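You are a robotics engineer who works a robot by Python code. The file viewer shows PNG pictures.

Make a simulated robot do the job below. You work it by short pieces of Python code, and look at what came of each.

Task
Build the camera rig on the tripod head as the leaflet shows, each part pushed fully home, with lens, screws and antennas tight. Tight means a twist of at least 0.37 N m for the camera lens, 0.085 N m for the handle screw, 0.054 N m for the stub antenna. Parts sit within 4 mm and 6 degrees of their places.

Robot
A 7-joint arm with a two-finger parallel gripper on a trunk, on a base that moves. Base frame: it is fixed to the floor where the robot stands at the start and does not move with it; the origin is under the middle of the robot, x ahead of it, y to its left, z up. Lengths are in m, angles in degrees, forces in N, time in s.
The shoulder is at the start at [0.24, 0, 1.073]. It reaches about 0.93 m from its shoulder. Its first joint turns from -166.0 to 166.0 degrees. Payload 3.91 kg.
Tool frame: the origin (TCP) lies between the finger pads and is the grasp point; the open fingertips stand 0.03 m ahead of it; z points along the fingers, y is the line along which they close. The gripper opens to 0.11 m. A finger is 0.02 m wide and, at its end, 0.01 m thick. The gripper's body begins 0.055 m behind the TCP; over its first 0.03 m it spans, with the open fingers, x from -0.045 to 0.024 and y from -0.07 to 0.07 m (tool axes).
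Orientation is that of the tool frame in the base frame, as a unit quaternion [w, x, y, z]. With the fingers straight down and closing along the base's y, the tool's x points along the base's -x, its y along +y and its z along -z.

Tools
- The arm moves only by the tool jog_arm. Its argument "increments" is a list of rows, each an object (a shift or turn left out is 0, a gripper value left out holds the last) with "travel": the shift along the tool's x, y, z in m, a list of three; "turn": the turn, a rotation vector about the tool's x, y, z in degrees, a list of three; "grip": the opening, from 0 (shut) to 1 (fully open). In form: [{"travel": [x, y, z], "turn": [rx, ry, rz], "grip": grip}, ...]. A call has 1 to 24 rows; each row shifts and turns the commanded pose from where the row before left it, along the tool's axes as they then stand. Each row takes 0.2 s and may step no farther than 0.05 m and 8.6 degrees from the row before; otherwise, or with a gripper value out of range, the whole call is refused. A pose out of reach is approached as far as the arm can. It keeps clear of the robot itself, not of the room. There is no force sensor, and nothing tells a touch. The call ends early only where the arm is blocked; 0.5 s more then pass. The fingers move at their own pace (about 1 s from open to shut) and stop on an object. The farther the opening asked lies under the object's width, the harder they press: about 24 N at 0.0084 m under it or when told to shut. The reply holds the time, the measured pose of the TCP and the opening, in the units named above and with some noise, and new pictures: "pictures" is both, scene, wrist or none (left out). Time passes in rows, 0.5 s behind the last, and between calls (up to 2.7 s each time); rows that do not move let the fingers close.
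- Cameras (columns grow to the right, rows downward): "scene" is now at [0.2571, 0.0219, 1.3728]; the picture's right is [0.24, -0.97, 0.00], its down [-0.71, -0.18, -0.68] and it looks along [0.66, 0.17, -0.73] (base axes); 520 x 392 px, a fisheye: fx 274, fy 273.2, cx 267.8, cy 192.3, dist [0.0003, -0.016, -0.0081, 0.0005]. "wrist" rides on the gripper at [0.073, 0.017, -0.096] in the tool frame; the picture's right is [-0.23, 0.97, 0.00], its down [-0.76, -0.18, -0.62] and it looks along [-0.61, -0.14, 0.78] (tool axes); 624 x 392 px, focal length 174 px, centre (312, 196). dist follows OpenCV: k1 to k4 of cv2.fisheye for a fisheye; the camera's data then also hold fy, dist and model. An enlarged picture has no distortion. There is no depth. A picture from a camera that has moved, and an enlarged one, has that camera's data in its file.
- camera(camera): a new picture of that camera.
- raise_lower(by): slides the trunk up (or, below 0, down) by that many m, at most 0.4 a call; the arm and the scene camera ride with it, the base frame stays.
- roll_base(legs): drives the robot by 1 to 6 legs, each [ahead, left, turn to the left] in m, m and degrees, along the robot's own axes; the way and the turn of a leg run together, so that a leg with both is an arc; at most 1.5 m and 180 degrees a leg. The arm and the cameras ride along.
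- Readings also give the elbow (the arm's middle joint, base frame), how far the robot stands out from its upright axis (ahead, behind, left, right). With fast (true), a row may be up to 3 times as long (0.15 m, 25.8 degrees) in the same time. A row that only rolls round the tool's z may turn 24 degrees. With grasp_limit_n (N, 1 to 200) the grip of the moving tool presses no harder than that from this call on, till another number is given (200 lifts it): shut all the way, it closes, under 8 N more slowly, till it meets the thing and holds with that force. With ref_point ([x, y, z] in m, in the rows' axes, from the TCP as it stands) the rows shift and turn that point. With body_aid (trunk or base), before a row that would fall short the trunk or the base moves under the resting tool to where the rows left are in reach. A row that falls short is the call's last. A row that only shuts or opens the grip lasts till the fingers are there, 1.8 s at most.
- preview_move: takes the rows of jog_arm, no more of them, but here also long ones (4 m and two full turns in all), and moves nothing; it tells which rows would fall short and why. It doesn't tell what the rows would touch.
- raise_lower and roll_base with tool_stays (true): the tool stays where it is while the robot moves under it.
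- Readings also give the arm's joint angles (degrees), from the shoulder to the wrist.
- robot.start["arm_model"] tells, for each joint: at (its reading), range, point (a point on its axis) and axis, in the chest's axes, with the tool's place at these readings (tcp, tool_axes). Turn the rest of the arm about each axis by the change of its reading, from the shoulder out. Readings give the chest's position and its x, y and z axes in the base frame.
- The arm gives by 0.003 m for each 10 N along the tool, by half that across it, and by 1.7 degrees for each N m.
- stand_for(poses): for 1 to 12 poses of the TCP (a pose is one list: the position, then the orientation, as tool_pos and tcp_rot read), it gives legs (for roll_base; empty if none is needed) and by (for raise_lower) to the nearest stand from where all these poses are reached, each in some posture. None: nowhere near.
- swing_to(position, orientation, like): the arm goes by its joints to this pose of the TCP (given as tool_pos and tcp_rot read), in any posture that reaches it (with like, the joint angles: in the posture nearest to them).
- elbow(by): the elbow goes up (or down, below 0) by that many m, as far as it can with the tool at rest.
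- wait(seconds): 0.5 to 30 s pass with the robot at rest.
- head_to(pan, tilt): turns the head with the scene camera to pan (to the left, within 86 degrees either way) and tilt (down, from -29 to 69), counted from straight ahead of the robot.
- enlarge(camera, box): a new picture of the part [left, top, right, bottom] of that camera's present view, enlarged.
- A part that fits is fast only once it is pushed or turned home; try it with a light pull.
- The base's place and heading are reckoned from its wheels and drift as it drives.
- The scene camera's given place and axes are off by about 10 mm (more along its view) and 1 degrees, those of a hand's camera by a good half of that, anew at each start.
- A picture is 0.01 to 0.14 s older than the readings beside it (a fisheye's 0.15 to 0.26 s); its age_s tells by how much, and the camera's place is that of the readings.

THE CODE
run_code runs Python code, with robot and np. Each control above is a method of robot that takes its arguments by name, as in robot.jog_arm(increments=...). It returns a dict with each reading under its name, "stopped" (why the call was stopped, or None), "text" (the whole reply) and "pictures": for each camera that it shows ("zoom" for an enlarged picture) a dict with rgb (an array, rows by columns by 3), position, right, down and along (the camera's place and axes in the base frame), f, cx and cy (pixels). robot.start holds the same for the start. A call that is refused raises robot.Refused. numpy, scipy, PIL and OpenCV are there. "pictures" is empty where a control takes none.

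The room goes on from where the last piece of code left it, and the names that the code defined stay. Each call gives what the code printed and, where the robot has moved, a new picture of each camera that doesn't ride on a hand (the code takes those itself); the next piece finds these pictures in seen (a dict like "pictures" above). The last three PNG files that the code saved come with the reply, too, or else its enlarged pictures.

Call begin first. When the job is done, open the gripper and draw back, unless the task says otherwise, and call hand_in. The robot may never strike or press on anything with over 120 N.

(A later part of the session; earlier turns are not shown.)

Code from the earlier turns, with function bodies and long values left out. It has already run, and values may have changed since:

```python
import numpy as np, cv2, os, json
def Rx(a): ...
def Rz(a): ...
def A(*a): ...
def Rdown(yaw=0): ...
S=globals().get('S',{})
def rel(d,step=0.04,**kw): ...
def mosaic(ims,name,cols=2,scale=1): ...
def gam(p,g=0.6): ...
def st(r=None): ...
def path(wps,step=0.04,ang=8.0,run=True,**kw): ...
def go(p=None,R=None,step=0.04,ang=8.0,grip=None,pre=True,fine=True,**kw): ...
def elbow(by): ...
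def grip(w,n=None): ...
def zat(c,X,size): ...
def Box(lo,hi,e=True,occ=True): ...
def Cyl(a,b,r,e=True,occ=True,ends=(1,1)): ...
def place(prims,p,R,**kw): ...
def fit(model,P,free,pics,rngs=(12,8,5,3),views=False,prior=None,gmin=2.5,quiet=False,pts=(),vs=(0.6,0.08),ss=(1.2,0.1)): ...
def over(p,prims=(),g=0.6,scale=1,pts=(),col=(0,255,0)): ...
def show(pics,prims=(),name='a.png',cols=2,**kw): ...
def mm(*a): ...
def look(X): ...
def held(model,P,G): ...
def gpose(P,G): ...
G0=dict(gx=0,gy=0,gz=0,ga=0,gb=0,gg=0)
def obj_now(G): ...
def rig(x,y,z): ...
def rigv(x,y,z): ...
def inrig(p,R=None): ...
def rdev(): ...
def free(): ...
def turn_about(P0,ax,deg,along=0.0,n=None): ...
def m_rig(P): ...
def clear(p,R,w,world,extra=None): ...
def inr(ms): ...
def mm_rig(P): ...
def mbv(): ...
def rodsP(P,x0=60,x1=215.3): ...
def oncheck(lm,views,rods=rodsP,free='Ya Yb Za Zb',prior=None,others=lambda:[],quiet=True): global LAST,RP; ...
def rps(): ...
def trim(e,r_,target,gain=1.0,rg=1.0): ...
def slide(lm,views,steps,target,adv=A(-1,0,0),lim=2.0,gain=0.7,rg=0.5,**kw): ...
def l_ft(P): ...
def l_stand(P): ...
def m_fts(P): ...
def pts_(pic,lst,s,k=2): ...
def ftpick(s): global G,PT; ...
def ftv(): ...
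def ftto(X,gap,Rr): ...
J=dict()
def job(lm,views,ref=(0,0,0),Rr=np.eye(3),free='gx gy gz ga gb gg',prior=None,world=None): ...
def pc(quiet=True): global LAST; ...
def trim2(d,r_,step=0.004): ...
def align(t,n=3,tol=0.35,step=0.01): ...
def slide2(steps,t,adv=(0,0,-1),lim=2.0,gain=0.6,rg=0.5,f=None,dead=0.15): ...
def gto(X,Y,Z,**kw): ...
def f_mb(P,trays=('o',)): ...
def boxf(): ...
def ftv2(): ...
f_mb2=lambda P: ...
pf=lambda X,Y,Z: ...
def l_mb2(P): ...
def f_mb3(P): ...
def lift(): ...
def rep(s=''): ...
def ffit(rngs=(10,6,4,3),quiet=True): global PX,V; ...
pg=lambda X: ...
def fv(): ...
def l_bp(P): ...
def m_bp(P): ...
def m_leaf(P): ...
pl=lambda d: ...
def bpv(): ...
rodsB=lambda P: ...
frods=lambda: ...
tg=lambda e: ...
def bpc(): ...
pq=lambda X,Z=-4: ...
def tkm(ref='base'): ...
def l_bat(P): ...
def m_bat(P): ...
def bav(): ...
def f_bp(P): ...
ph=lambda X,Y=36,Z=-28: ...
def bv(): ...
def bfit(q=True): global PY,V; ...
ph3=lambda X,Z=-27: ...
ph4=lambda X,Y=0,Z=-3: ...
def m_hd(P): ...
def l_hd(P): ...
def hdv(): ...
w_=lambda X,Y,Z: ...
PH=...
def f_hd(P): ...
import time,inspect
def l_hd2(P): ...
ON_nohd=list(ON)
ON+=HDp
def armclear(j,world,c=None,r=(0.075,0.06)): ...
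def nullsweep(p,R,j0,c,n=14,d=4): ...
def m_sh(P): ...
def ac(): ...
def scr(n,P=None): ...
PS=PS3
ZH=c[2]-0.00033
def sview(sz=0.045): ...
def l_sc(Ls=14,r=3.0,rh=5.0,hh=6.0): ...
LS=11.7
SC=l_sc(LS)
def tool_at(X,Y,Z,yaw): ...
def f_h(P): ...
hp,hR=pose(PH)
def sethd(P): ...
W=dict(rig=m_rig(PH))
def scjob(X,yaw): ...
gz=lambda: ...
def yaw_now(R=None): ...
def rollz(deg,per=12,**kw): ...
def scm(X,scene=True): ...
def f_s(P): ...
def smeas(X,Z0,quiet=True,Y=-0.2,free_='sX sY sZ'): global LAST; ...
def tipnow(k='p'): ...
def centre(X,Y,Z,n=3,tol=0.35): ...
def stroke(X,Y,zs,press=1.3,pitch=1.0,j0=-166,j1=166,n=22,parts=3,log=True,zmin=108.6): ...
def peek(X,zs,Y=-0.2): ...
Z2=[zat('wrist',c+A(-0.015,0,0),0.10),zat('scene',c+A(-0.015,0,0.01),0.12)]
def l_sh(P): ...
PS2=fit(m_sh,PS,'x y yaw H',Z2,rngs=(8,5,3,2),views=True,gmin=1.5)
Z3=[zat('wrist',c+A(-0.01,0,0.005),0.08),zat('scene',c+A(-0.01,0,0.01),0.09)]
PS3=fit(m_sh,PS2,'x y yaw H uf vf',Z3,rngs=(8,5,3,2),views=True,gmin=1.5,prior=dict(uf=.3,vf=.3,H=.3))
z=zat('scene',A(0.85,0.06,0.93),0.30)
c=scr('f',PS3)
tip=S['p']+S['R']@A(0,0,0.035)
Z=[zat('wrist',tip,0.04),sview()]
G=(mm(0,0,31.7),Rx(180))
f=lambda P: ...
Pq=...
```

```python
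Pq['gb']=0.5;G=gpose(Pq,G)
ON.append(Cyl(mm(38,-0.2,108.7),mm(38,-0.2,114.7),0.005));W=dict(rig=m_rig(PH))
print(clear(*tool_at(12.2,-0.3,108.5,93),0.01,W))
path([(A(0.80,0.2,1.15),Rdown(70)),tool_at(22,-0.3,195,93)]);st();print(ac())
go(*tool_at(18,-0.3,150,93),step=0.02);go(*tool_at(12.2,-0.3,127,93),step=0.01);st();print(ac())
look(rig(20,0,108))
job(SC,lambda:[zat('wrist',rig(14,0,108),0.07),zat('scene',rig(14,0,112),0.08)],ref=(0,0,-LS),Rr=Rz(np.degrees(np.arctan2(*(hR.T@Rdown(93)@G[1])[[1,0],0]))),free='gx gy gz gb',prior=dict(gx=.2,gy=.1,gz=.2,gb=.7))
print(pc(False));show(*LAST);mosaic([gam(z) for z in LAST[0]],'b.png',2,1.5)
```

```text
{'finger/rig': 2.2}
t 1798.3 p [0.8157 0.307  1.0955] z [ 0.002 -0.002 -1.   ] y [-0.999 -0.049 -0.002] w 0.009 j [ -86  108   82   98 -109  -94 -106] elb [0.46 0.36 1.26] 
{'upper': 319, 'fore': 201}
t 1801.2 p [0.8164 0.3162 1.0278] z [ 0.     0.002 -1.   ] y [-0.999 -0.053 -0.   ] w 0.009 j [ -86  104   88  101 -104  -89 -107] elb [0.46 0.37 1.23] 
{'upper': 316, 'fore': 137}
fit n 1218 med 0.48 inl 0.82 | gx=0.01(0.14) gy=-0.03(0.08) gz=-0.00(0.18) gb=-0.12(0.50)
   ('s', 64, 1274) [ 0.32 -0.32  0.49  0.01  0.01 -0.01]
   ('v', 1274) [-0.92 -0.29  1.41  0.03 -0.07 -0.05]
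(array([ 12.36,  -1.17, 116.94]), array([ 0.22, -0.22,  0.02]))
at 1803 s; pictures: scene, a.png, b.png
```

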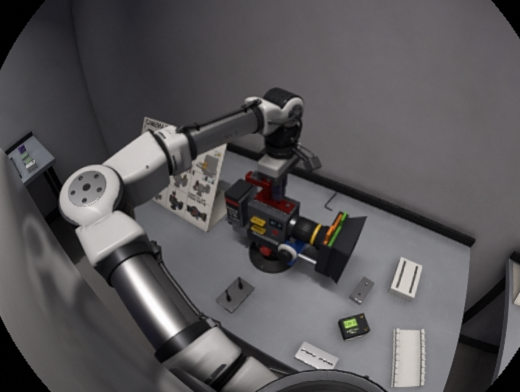

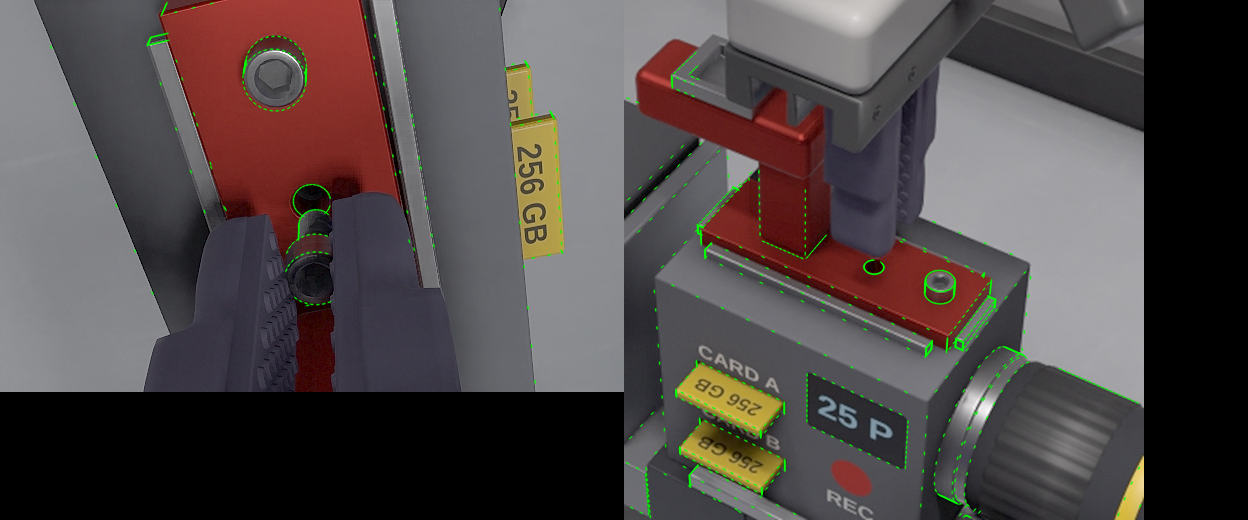

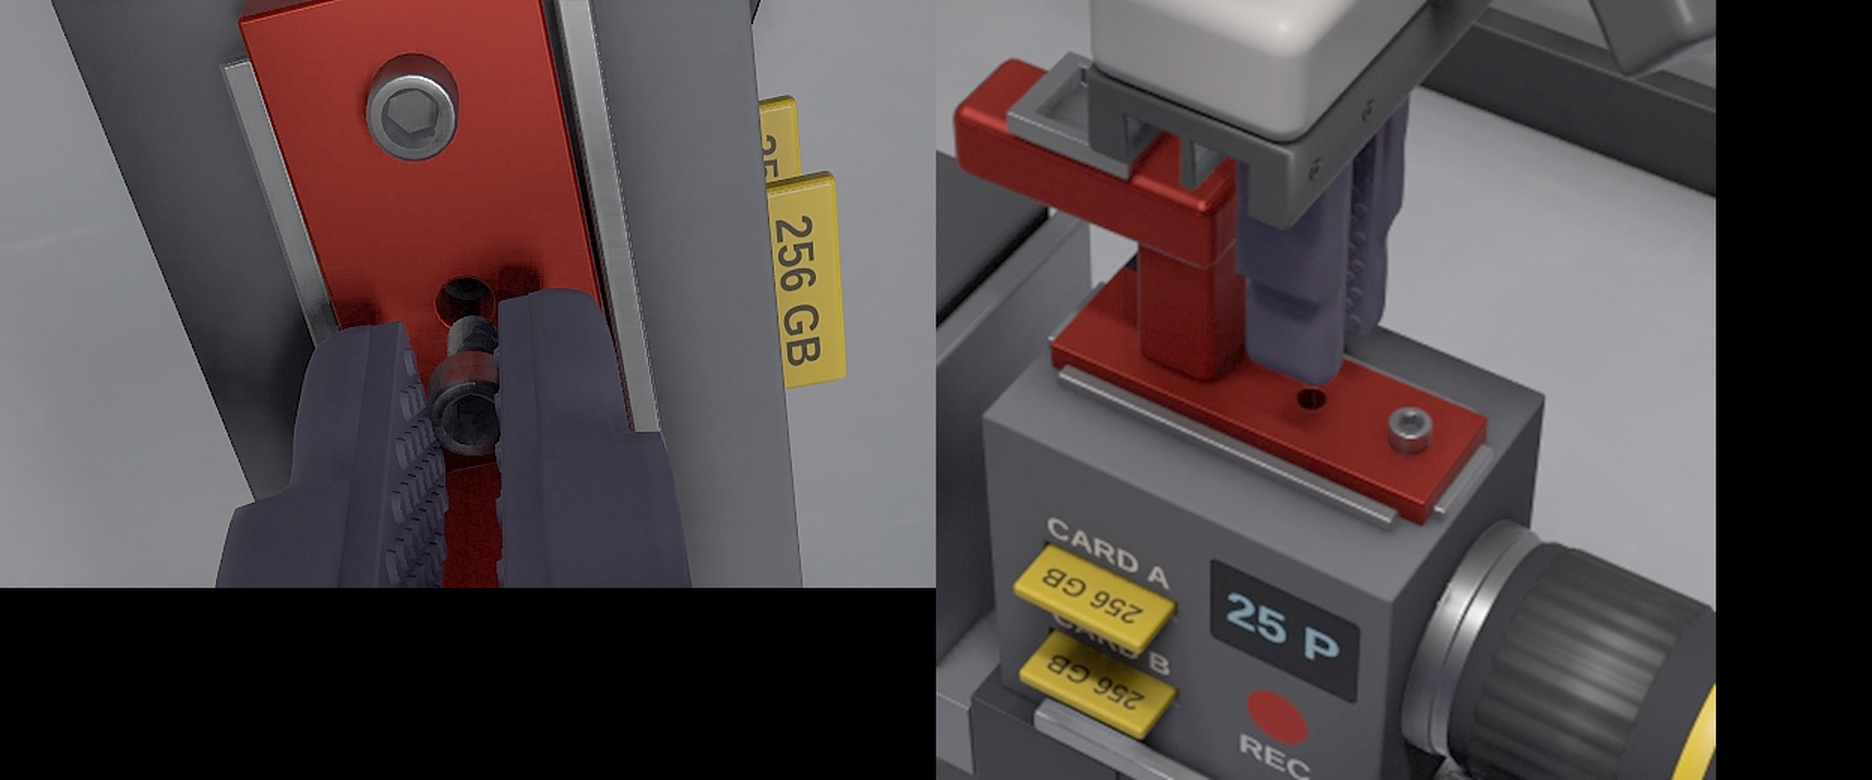

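```python
align((12.2,-0.3,110.3),n=3,tol=0.25,step=0.004);print(inrig(obj_now(G)[0])-A(0,0,LS))
J['prior'].update(gz=.4,gx=.3,gb=1.2)
ok=slide2([1.0,1.0,1.0,1.2],(12.2,-0.3,100),lim=1.1,f=gz,rg=0.3)
show(*LAST);mosaic([gam(z) for z in LAST[0]],'b.png',2,1.5)
```

```text
at [ 12.37  -1.17 116.95] rot [ 0.21 -0.23  0.02]
  at [ 11.83   0.85 110.2 ] rot [ 0.14 -0.17  0.07]
  at [ 11.51  -0.77 110.29] rot [-0.19 -0.07  0.08]
  at [ 12.99  -0.66 110.16] rot [-0.05  0.17  0.03]
[ 12.74   0.2  109.25]
  at [ 12.58   0.19 109.24] rot [-0.01  0.24  0.08] lag -0.2 dev [ 0.8  0.4 -0.1] [0.  0.1 0.1] g 0.01 -0.01 -0.22 w 0.0090
  at [ 11.7   -0.34 109.17] rot [-0.08  0.36  0.09] lag 0.8 dev [0.3 0.  1.1] [-0.1  0.3  0.1] g 0.01 -0.00 -0.23 w 0.0090
  at [ 11.99  -0.44 108.15] rot [-0.01 -0.08  0.06] lag 0.7 dev [-0.5  0.3  0.7] [ 0.  -0.1  0.1] g 0.02 0.01 -0.28 w 0.0090
  at [ 12.03  -0.52 107.11] rot [-0.2  -0.42  0.09] lag 0.9 dev [-0.7 -0.8  1.1] [-0.2 -0.   0.1] g 0.01 0.01 0.14 w 0.0090
at 1808 s; pictures: scene, a.png, b.png
```

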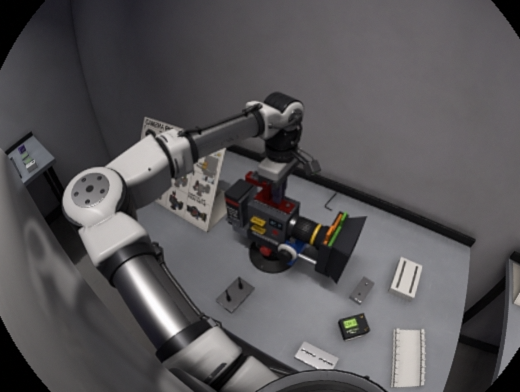

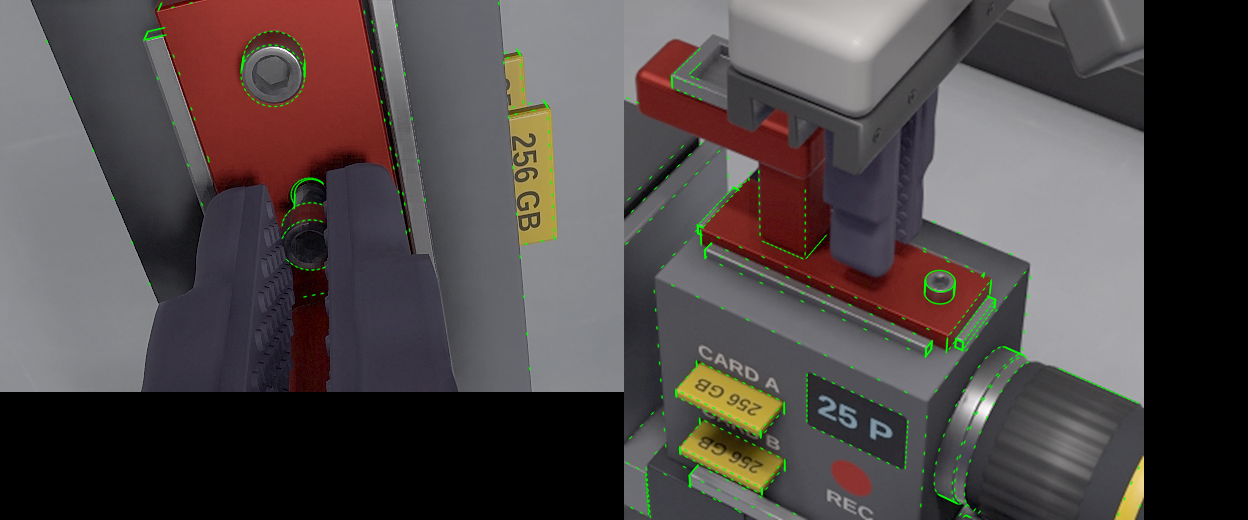

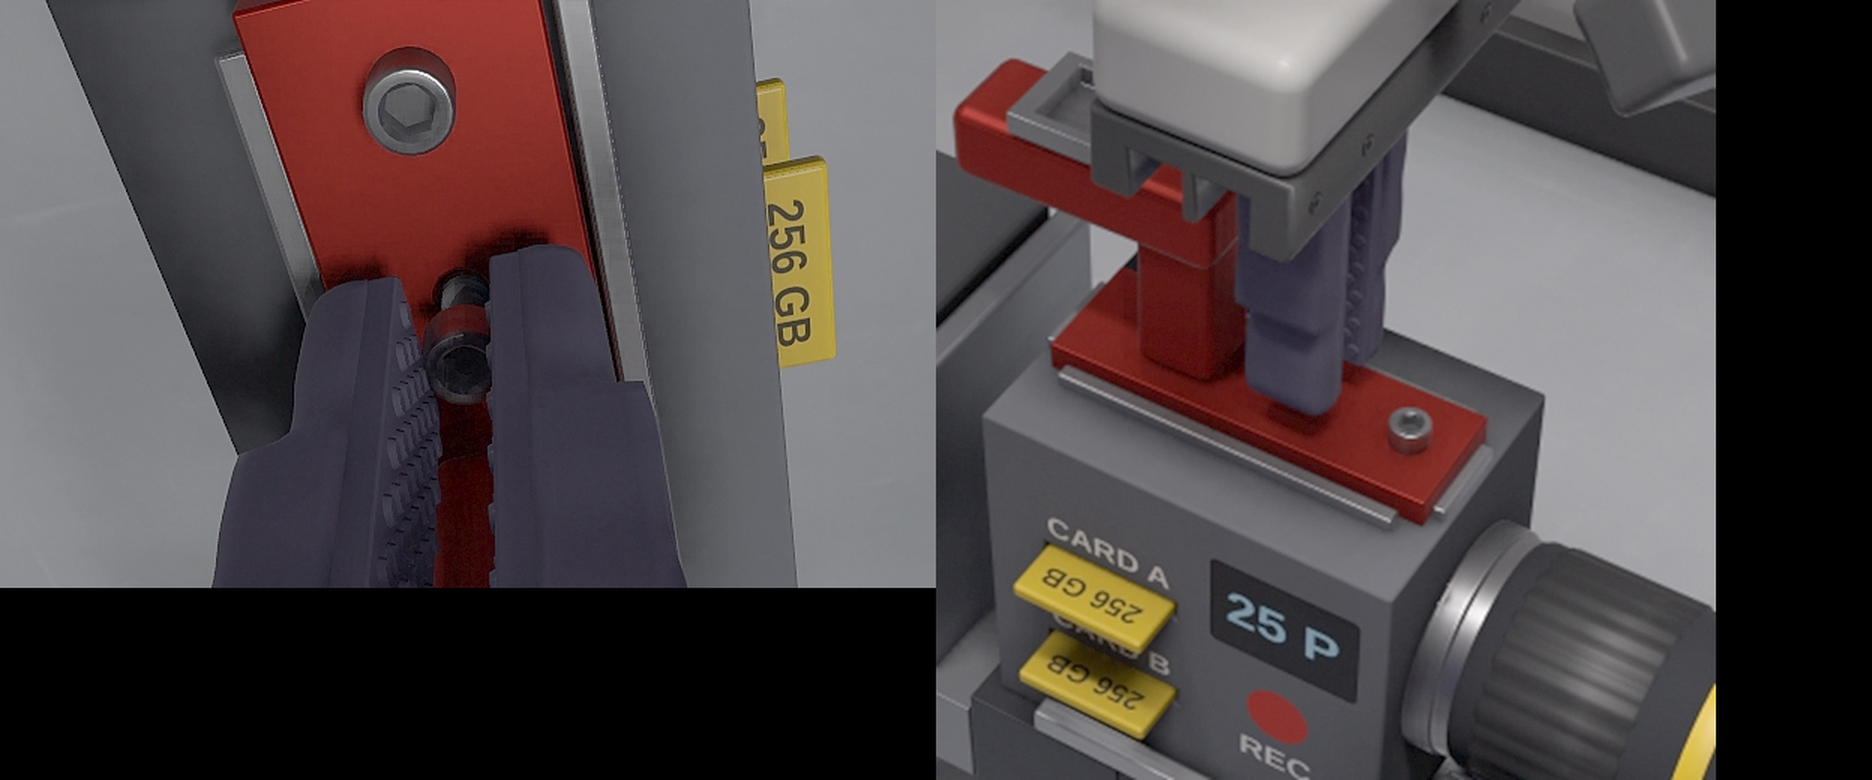

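```python
for d in[(-0.2,-0.2,-1.0),(-0.2,0,-1.2),(0,0,-1.2),(0,0,-1.2),(0,0,-1.0),(0,0,-.8),(0,0,-.8),(0,0,-.8),(0,0,-.8)]:
    rel(rigv(*d),step=0.002);e,r_=pc();dv=rdev()[0];print(e,r_,dv.round(2),gz(),tipnow())
    if dv[2]>1.7: break
show(*LAST);mosaic([gam(z) for z in LAST[0]],'b.png',2,1.5);st()
```

```text
[ 12.09  -0.5  106.01] [-0.13 -0.43  0.02] [-0.64 -0.58  0.94] g 0.01 0.01 0.14 w 0.0090 [ 13.08  -0.18 117.24]
[ 12.51  -0.01 102.94] [-0.19 -0.45  0.08] [1.1  0.53 0.3 ] g 0.01 0.01 0.13 w 0.0090 [ 12.88  -0.18 116.04]
[ 12.16  -0.19 102.15] [-0.24 -0.28  0.08] [0.1  0.04 0.87] g 0.01 0.03 0.11 w 0.0090 [ 12.88  -0.18 114.84]
[ 12.27  -0.49 101.66] [-0.24 -0.5   0.04] [ 0.72 -0.44  0.23] g 0.03 0.03 0.20 w 0.0090 [ 12.88  -0.18 113.64]
[ 12.37  -0.49 101.86] [-0.19 -0.54  0.02] [ 0.72 -0.47  1.23] g 0.03 0.03 0.21 w 0.0090 [ 12.88  -0.18 112.64]
[ 12.12  -0.46 100.79] [-0.18 -0.56  0.06] [ 0.72 -0.46  2.03] g 0.03 0.02 0.21 w 0.0090 [ 12.88  -0.18 111.84]
t 1812.5 p [0.8168 0.3163 1.0109] z [-0.005  0.004 -1.   ] y [-0.999 -0.054  0.004] w 0.009 j [ -86  103   90  101 -102  -88 -107] elb [0.46 0.37 1.23]
at 1813 s; pictures: scene, a.png, b.png
```

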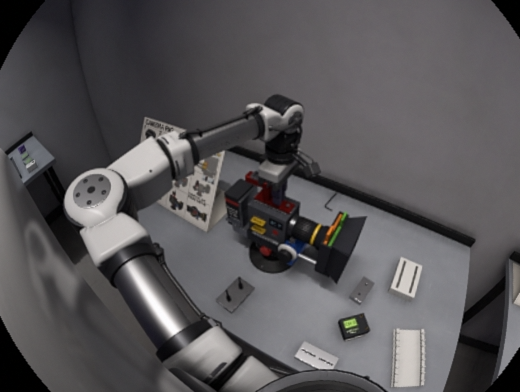

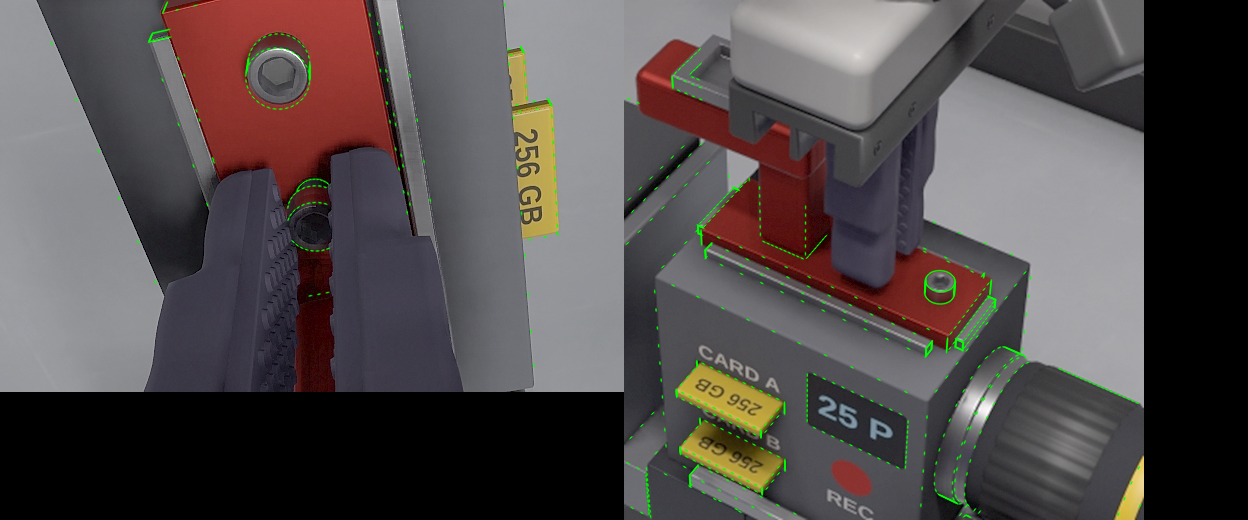

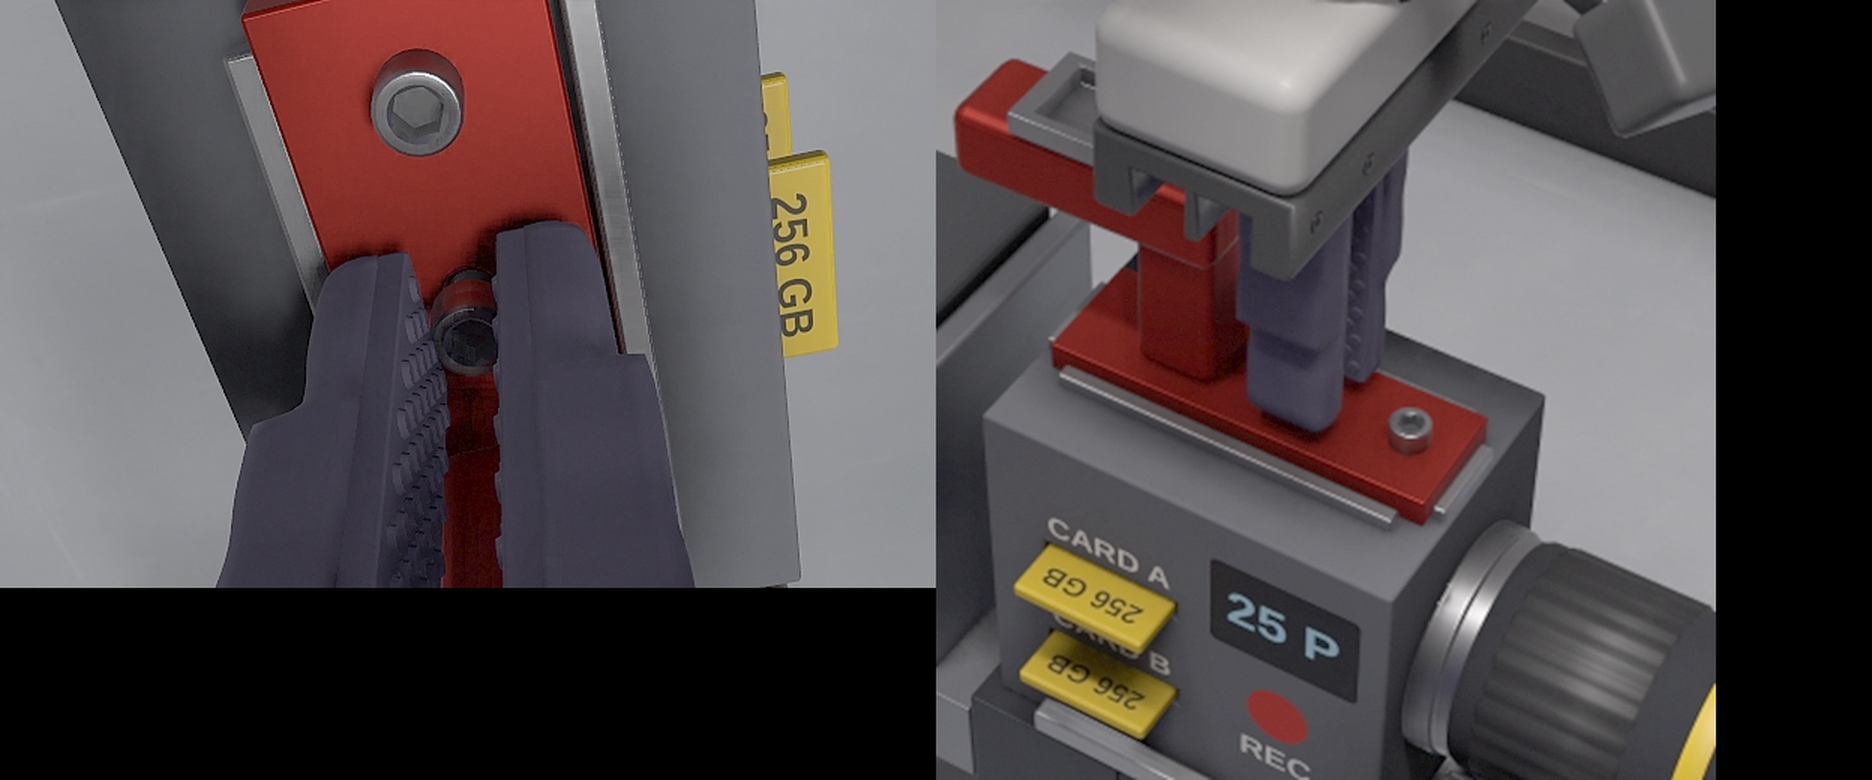

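```python
HB=inr([m for m in ON[len(ON_nohd):] if m['t']=='box'][1:])
FS=inr([ON[-1]])
def sp(X,Y,Zt,yaw,off):
    R=Rdown(yaw);return rig(X,Y,Zt+30)+R@A(off/1000,0,0),R
for off in(1,3,4):
    for w in(0.009,0.016):
        print(off,w,[(a,clear(*sp(12,-0.2,109,93.3+a,off),w,dict(h=HB,s=FS)).get('finger/h')) for a in(-40,-35,-30,-25,-20,20,25,30,35,40)],clear(*sp(12,-0.2,109,93.3+35,off),w,dict(s=FS)))
```

```text
1 0.009 [(-40, -0.7), (-35, 0.2), (-30, 1.4), (-25, 3.3), (-20, 5.0), (20, 5.2), (25, 3.7), (30, 1.7), (35, 0.3), (40, -0.6)] {'finger/s': 4.8}
1 0.016 [(-40, -1.2), (-35, -0.2), (-30, 1.5), (-25, 3.4), (-20, 4.9), (20, 5.2), (25, 3.6), (30, 1.9), (35, -0.1), (40, -1.1)] {'finger/s': 4.8}
3 0.009 [(-40, 0.8), (-35, 1.9), (-30, 3.4), (-25, 5.3), (-20, 7.0), (20, 7.2), (25, 5.6), (30, 3.7), (35, 2.0), (40, 0.9)] {'finger/s': 2.8}
3 0.016 [(-40, 0.3), (-35, 1.6), (-30, 3.4), (-25, 5.3), (-20, 6.9), (20, 7.2), (25, 5.6), (30, 3.8), (35, 1.9), (40, 0.4)] {'finger/s': 2.8}
4 0.009 [(-40, 1.6), (-35, 2.7), (-30, 4.4), (-25, 6.3), (-20, 8.0), (20, 8.2), (25, 6.6), (30, 4.7), (35, 3.0), (40, 1.7)] {'finger/s': 1.8}
4 0.016 [(-40, 1.1), (-35, 2.5), (-30, 4.4), (-25, 6.3), (-20, 7.9), (20, 8.2), (25, 6.6), (30, 4.8), (35, 2.9), (40, 1.2)] {'finger/s': 1.9}
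at 1813 s; pictures: none, as the robot has not moved
```

```python
RX,RY=12.0,-0.25
def cent2(Zt,yaw,off=2.0,n=2,tol=0.45):
    for i in range(n):
        p,R=sp(RX,RY,Zt,yaw,off);go(p,R,pre=False,fine=False,step=0.004,ang=8)
        if np.abs(S['p']-p).max()<tol/1000: break
def srot(deg,down=0.0):
    turn_about(rig(RX,RY,138),A(0,0,-1),deg,along=down,n=int(np.ceil(abs(deg)/8)))
def sstroke(zs,a=27,press=1.1,n=22,zmin=109.3,log=True):
    free();cent2(max(zs+0.5,zmin),93.3+a);S['contact']=True;t0=tipnow('mp');w=grip(0.0,n)
    rel(rigv(0,0,-press),step=0.002);srot(2*a,down=0.15)
    if log: print('  z %.2f -> %.2f'%(t0[2],tipnow('mp')[2]),'w',w,S['w'],'dev',rdev()[0].round(1),rdev()[1].round(2))
    rel(rigv(0,0,press),step=0.002);grip(0.016);free()
def speek(zs):
    cent2(max(zs+0.5,109.3),93.3,n=1);s_,tp_,P=smeas(RX,zs,Y=RY,free_='sZ');print('screw',s_,'finger',tp_,tipnow(),'elbow',S['r']['elbow'][2]);return s_[2]
rel(rigv(-0.1,0,0.7),step=0.002)
srot(-27);print(tipnow('mp'),rdev()[0].round(1));srot(54);print(tipnow('mp'),rdev()[0].round(1))
rel(rigv(0,0,1.0),step=0.002);grip(0.016,22);free()
zs=speek(112.6);ims=[gam(LAST[0][0])]
for i in range(7):
    sstroke(zs)
    if i in(2,6): zs=speek(zs);ims.append(gam(LAST[0][0]))
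mosaic(ims+[gam(LAST[0][1])],'b.png',2,1.2)
```

```text
[ 13.23   0.28 114.42] [0.5 0.  1.9]
[ 13.07  -0.14 113.22] [0.3 0.4 0.7]
screw [ 12.    -0.25 111.48] finger [ 15.61   1.2  114.42] [ 14.17   1.16 112.73] elbow 1.2268
  z 111.31 -> 111.68 w 0.0092 0.0092 dev [-0.5  0.9  1.2] [ 0.44 -0.01 -0.23]
  z 112.17 -> 111.44 w 0.009 0.0089 dev [-0.4  0.9  0.6] [-0.03  0.33  0.07]
  z 111.38 -> 111.60 w 0.0086 0.0086 dev [-0.1 -0.   1.1] [ 0.34 -0.05 -0.2 ]
screw [ 12.    -0.25 111.24] finger [ 13.67  -0.64 111.65] [ 13.84  -0.12 111.59] elbow 1.2211
  z 111.06 -> 111.59 w 0.0084 0.0084 dev [-0.   0.2  1.5] [-0.03 -0.37  0.12]
  z 111.45 -> 112.07 w 0.0086 0.0086 dev [-0.7  0.3  1.8] [ 0.05  0.34 -0.14]
  z 112.82 -> 112.23 w 0.0084 0.0084 dev [-0.5 -0.4  1.2] [ 0.11  0.38 -0.32]
  z 111.37 -> 110.17 w 0.0088 0.0089 dev [ 0.1  0.2 -0.1] [-0.27  0.21  0.55]
screw [ 12.    -0.25 112.22] finger [ 13.95  -0.09 112.39] [ 14.     0.34 111.48] elbow 1.2238
at 1879 s; pictures: scene, b.png
```

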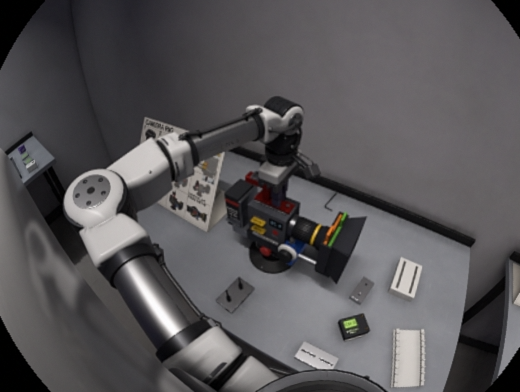

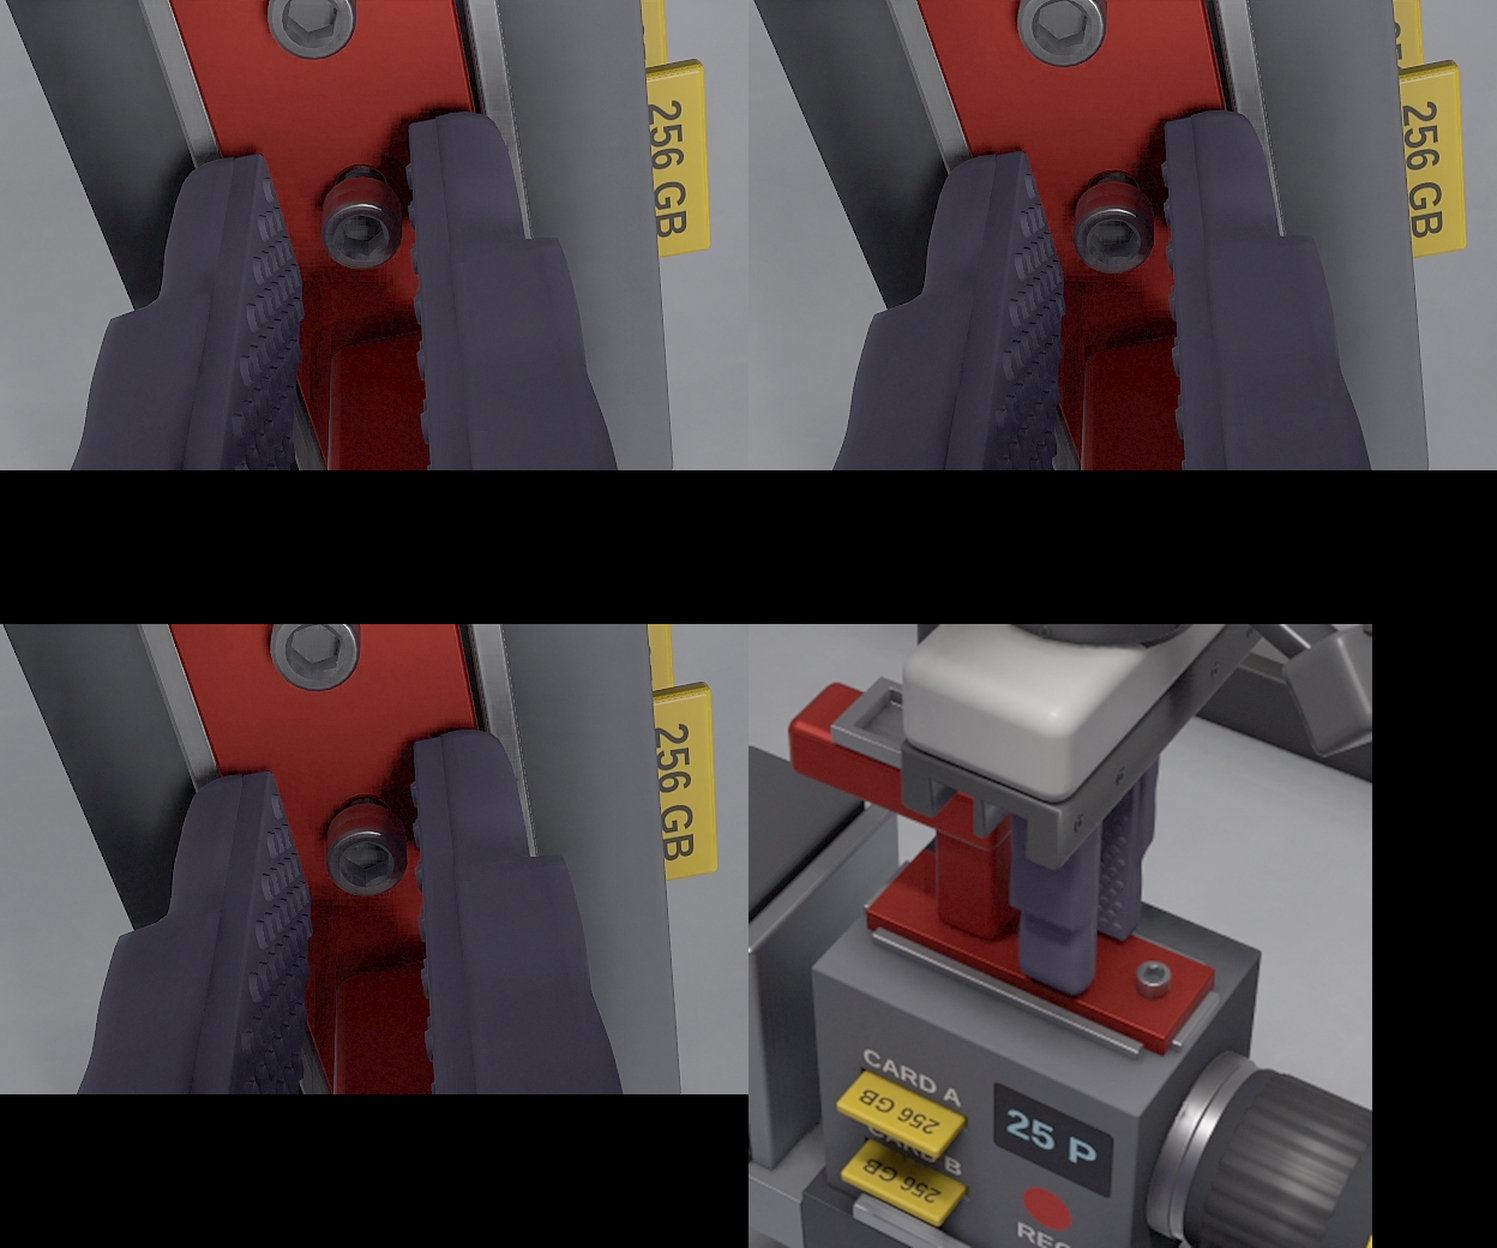

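```python
ON.pop()
def f_s2(P): return m_rig(P)+inr(place(SC,mm(P['sX'],P['sY'],P['sZ']),np.eye(3))+place(SC,mm(38.0,-0.2,P['fZ']),np.eye(3)))
def speek2(zs,zf=108.7,back=False):
    global LAST
    free();go(*sp(RX+4,RY,134,yaw_now(),2),pre=False,fine=False,step=0.01)
    Z=[zat('wrist',rig(22,0,110),0.07),zat('scene',rig(22,0,112),0.05)]
    P=fit(f_s2,dict(PH,sX=RX,sY=RY,sZ=zs,fZ=zf),'sX sY sZ fZ',Z,rngs=(8,5,3,2),views=True,prior=dict(sX=.15,sY=.15,sZ=3,fZ=3),vs=(1.5,.15),ss=(2,.1),gmin=1.5,quiet=True)
    LAST=(Z,f_s2(P));print('rear %.2f %.2f %.2f front %.2f'%(P['sX'],P['sY'],P['sZ'],P['fZ']))
    return P['sZ']
zs=speek2(112);show(*LAST);mosaic([gam(z) for z in LAST[0]],'b.png',2,1.5)
```

```text
rear 12.00 -0.24 112.05 front 108.64
at 1880 s; pictures: scene, a.png, b.png
```

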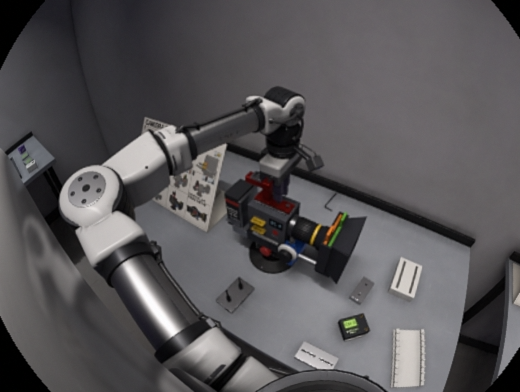

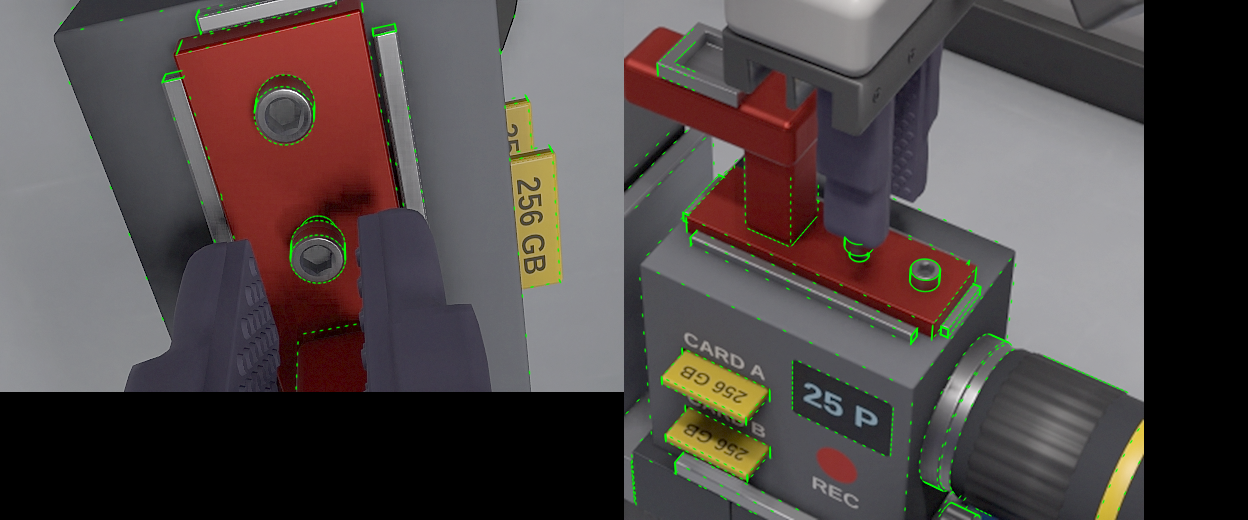

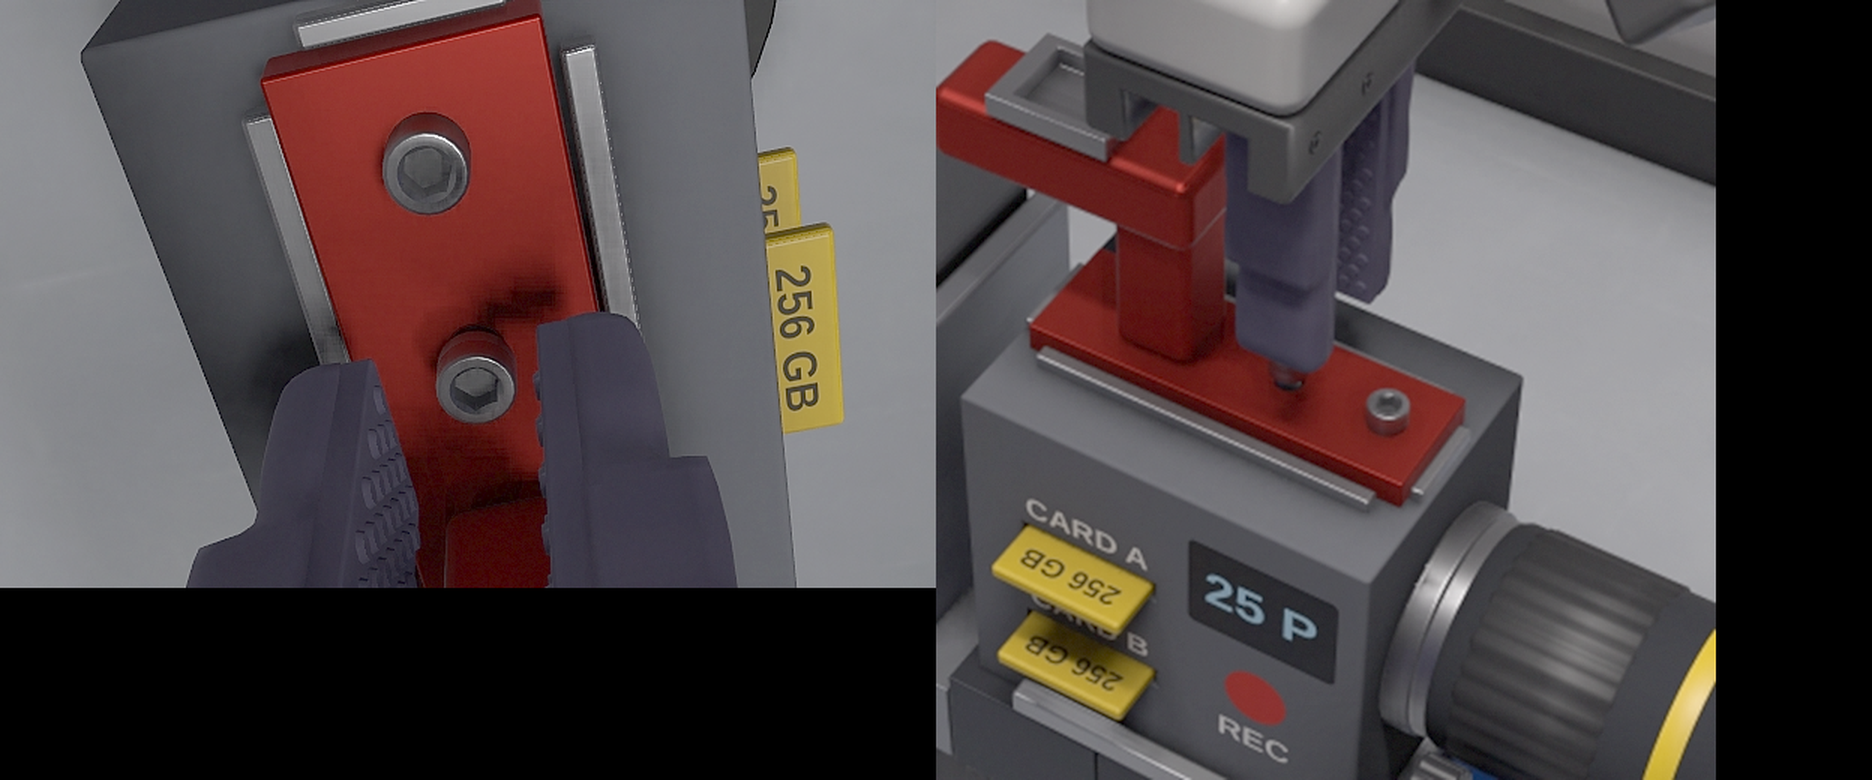

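```python
def speek2(zs,zf=108.7):
    global LAST
    free();go(*sp(RX+4,RY,143,yaw_now(),2),pre=False,fine=False,step=0.012)
    Z=[zat('wrist',rig(22,0,110),0.07),zat('scene',rig(22,0,112),0.05)]
    P=fit(f_s2,dict(PH,sX=RX,sY=RY,sZ=zs,fZ=zf),'sX sY sZ fZ',Z,rngs=(8,5,3,2),views=True,prior=dict(sX=.15,sY=.15,sZ=3,fZ=3),vs=(1.5,.15),ss=(2,.1),gmin=1.5,quiet=True)
    LAST=(Z,f_s2(P));print('rear %.2f %.2f %.2f front %.2f'%(P['sX'],P['sY'],P['sZ'],P['fZ']),'elbow',S['r']['elbow'][2])
    return P['sZ']
def down2(zs): go(*sp(RX,RY,max(zs+3,112),93.3,2),pre=False,fine=False,step=0.01)
zs=speek2(112);down2(zs)
for i in range(7): sstroke(zs-0.15*i,press=0.8)
cent2(zs+2,93.3,n=1);zs=speek2(zs-1)
show(*LAST);mosaic([gam(z) for z in LAST[0]],'b.png',2,1.5)
```

```text
rear 12.03 -0.22 112.20 front 108.68 elbow 1.2369
  z 112.91 -> 112.71 w 0.0091 0.009 dev [-0.1  0.7  0.9] [ 0.07  0.02 -0.27]
  z 111.03 -> 111.36 w 0.0089 0.0089 dev [0.2 0.  0.5] [ 0.3  -0.02 -0.25]
  z 111.92 -> 112.12 w 0.0087 0.0087 dev [ 0.8 -0.1  0.9] [-0.15 -0.29  0.07]
  z 111.64 -> 111.53 w 0.0089 0.0088 dev [-0.6 -0.6  0.5] [-0.4   0.1  -0.22]
  z 113.68 -> 112.72 w 0.0088 0.0088 dev [0.2 0.3 0.8] [ 0.16 -0.11 -0.26]
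  z 110.38 -> 111.38 w 0.0086 0.0086 dev [-0.4  0.1  0.4] [ 0.01 -0.29 -0.27]
  z 112.04 -> 111.84 w 0.0083 0.0083 dev [0.  0.9 0.9] [ 0.03 -0.13 -0.19]
rear 12.02 -0.22 111.18 front 108.69 elbow 1.2364
at 1942 s; pictures: scene, a.png, b.png
```

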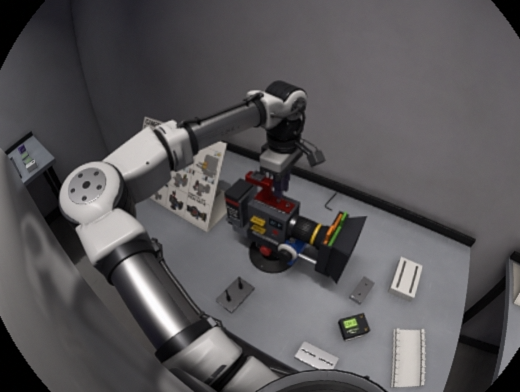

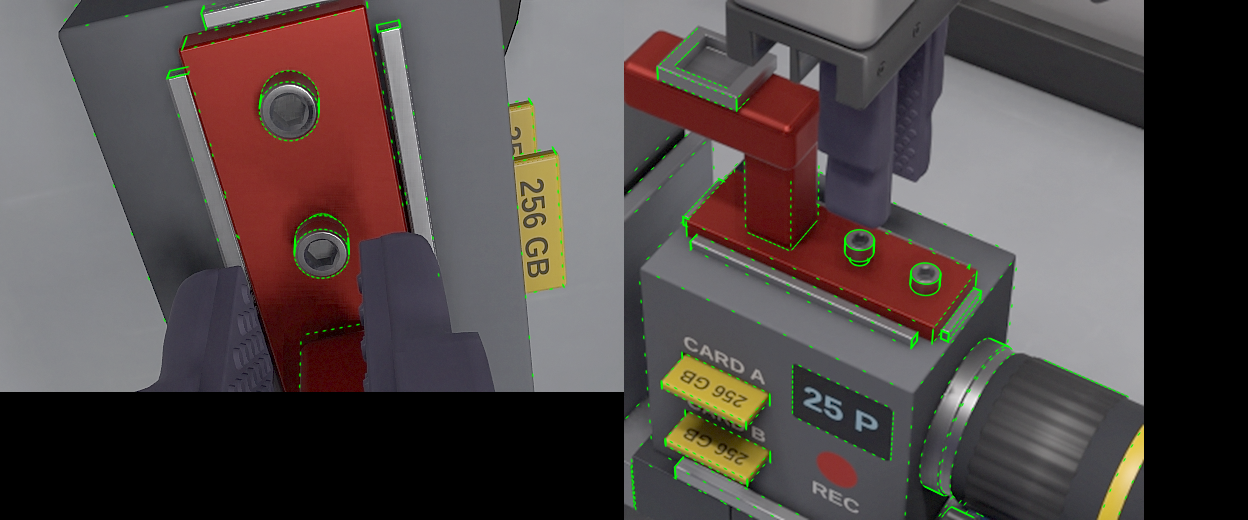

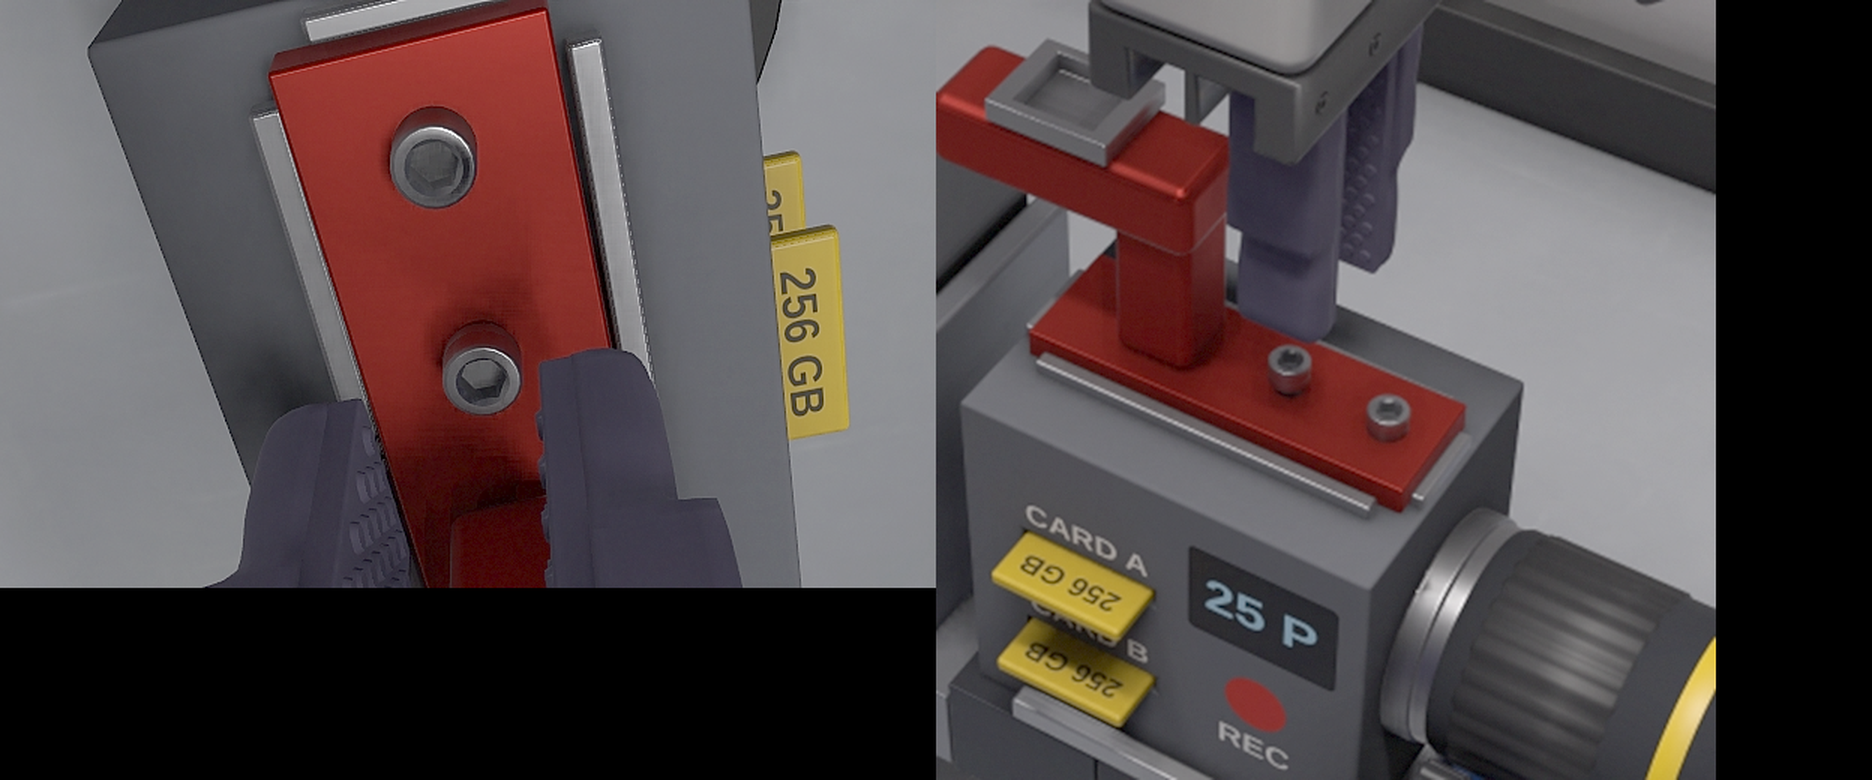

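```python
def sstroke(zs,a=27,n=22,zmin=109.2,log=True):
    free();cent2(max(zs+0.3,zmin),93.3+a);S['contact']=True;t0=tipnow('mp');w=grip(0.0,n)
    srot(2*a,down=0.15)
    if log: print('  z %.2f -> %.2f'%(t0[2],tipnow('mp')[2]),'w',w,S['w'],'dev',rdev()[0].round(1),rdev()[1].round(2))
    grip(0.016);free()
t0=time.time()
down2(zs)
for i in range(17): sstroke(zs-0.15*i)
cent2(111,93.3,n=1);zs=speek2(zs-2.5)
mosaic([gam(z) for z in LAST[0]],'b.png',2,1.5);print(time.time()-t0)
```

```text
z 112.94 -> 113.54 w 0.0081 0.0076 dev [-0.8  0.9  1.6] [ 0.05 -0.06  0.04]
  z 110.91 -> 110.81 w 0.0083 0.0083 dev [-0.4  0.5 -0. ] [ 0.25 -0.06  0.03]
  z 111.15 -> 112.44 w 0.0086 0.0086 dev [0.4 1.1 1.4] [0.06 0.33 0.06]
  z 110.51 -> 110.88 w 0.009 0.009 dev [-0.5  1.4  0.2] [-0.46  0.19 -0.21]
  z 111.11 -> 110.61 w 0.009 0.009 dev [ 0.1  1.7 -0.2] [ 0.1   0.08 -0.38]
  z 109.84 -> 109.09 w 0.0091 0.0091 dev [ 0.7  0.4 -1.1] [ 0.11 -0.24  0.02]
  z 109.71 -> 109.90 w 0.009 0.009 dev [ 0.4  0.3 -0.1] [-0.22 -0.15 -0.26]
  z 110.70 -> 110.56 w 0.0091 0.009 dev [-0.3 -0.1  0.2] [-0.08 -0.1  -0.08]
  z 111.14 -> 110.12 w 0.0088 0.0088 dev [-0.9  0.6 -0.4] [-0.04  0.17 -0.3 ]
  z 110.46 -> 109.96 w 0.0086 0.0085 dev [ 0.4  0.8 -0.2] [ 0.04 -0.2  -0.38]
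  z 111.35 -> 111.16 w 0.0079 0.0078 dev [-0.3  0.5  0.7] [ 0.31 -0.14 -0.09]
  z 109.76 -> 110.60 w 0.0087 0.0087 dev [-0.6  0.7  0.9] [-0.54 -0.33 -0.03]
  z 110.10 -> 109.80 w 0.0087 0.0087 dev [-0.5 -0.5  0.1] [ 0.28  0.25 -0.26]
  z 110.62 -> 109.50 w 0.0089 0.0089 dev [-0.7  0.5 -0.4] [-0.19  0.01 -0.33]
  z 108.08 -> 108.80 w 0.0089 0.0089 dev [0.3 1.4 0.2] [-0.05 -0.07 -0.09]
  z 108.76 -> 109.63 w 0.0089 0.0089 dev [0.3 0.3 0.8] [ 0.04 -0.48 -0.26]
  z 108.12 -> 108.75 w 0.0091 0.0091 dev [-0.9 -0.1  0.2] [ 0.02  0.21 -0.51]
rear 12.07 -0.22 108.57 front 108.70 elbow 1.2326
150.9426143169403
at 2065 s; pictures: scene, b.png
```

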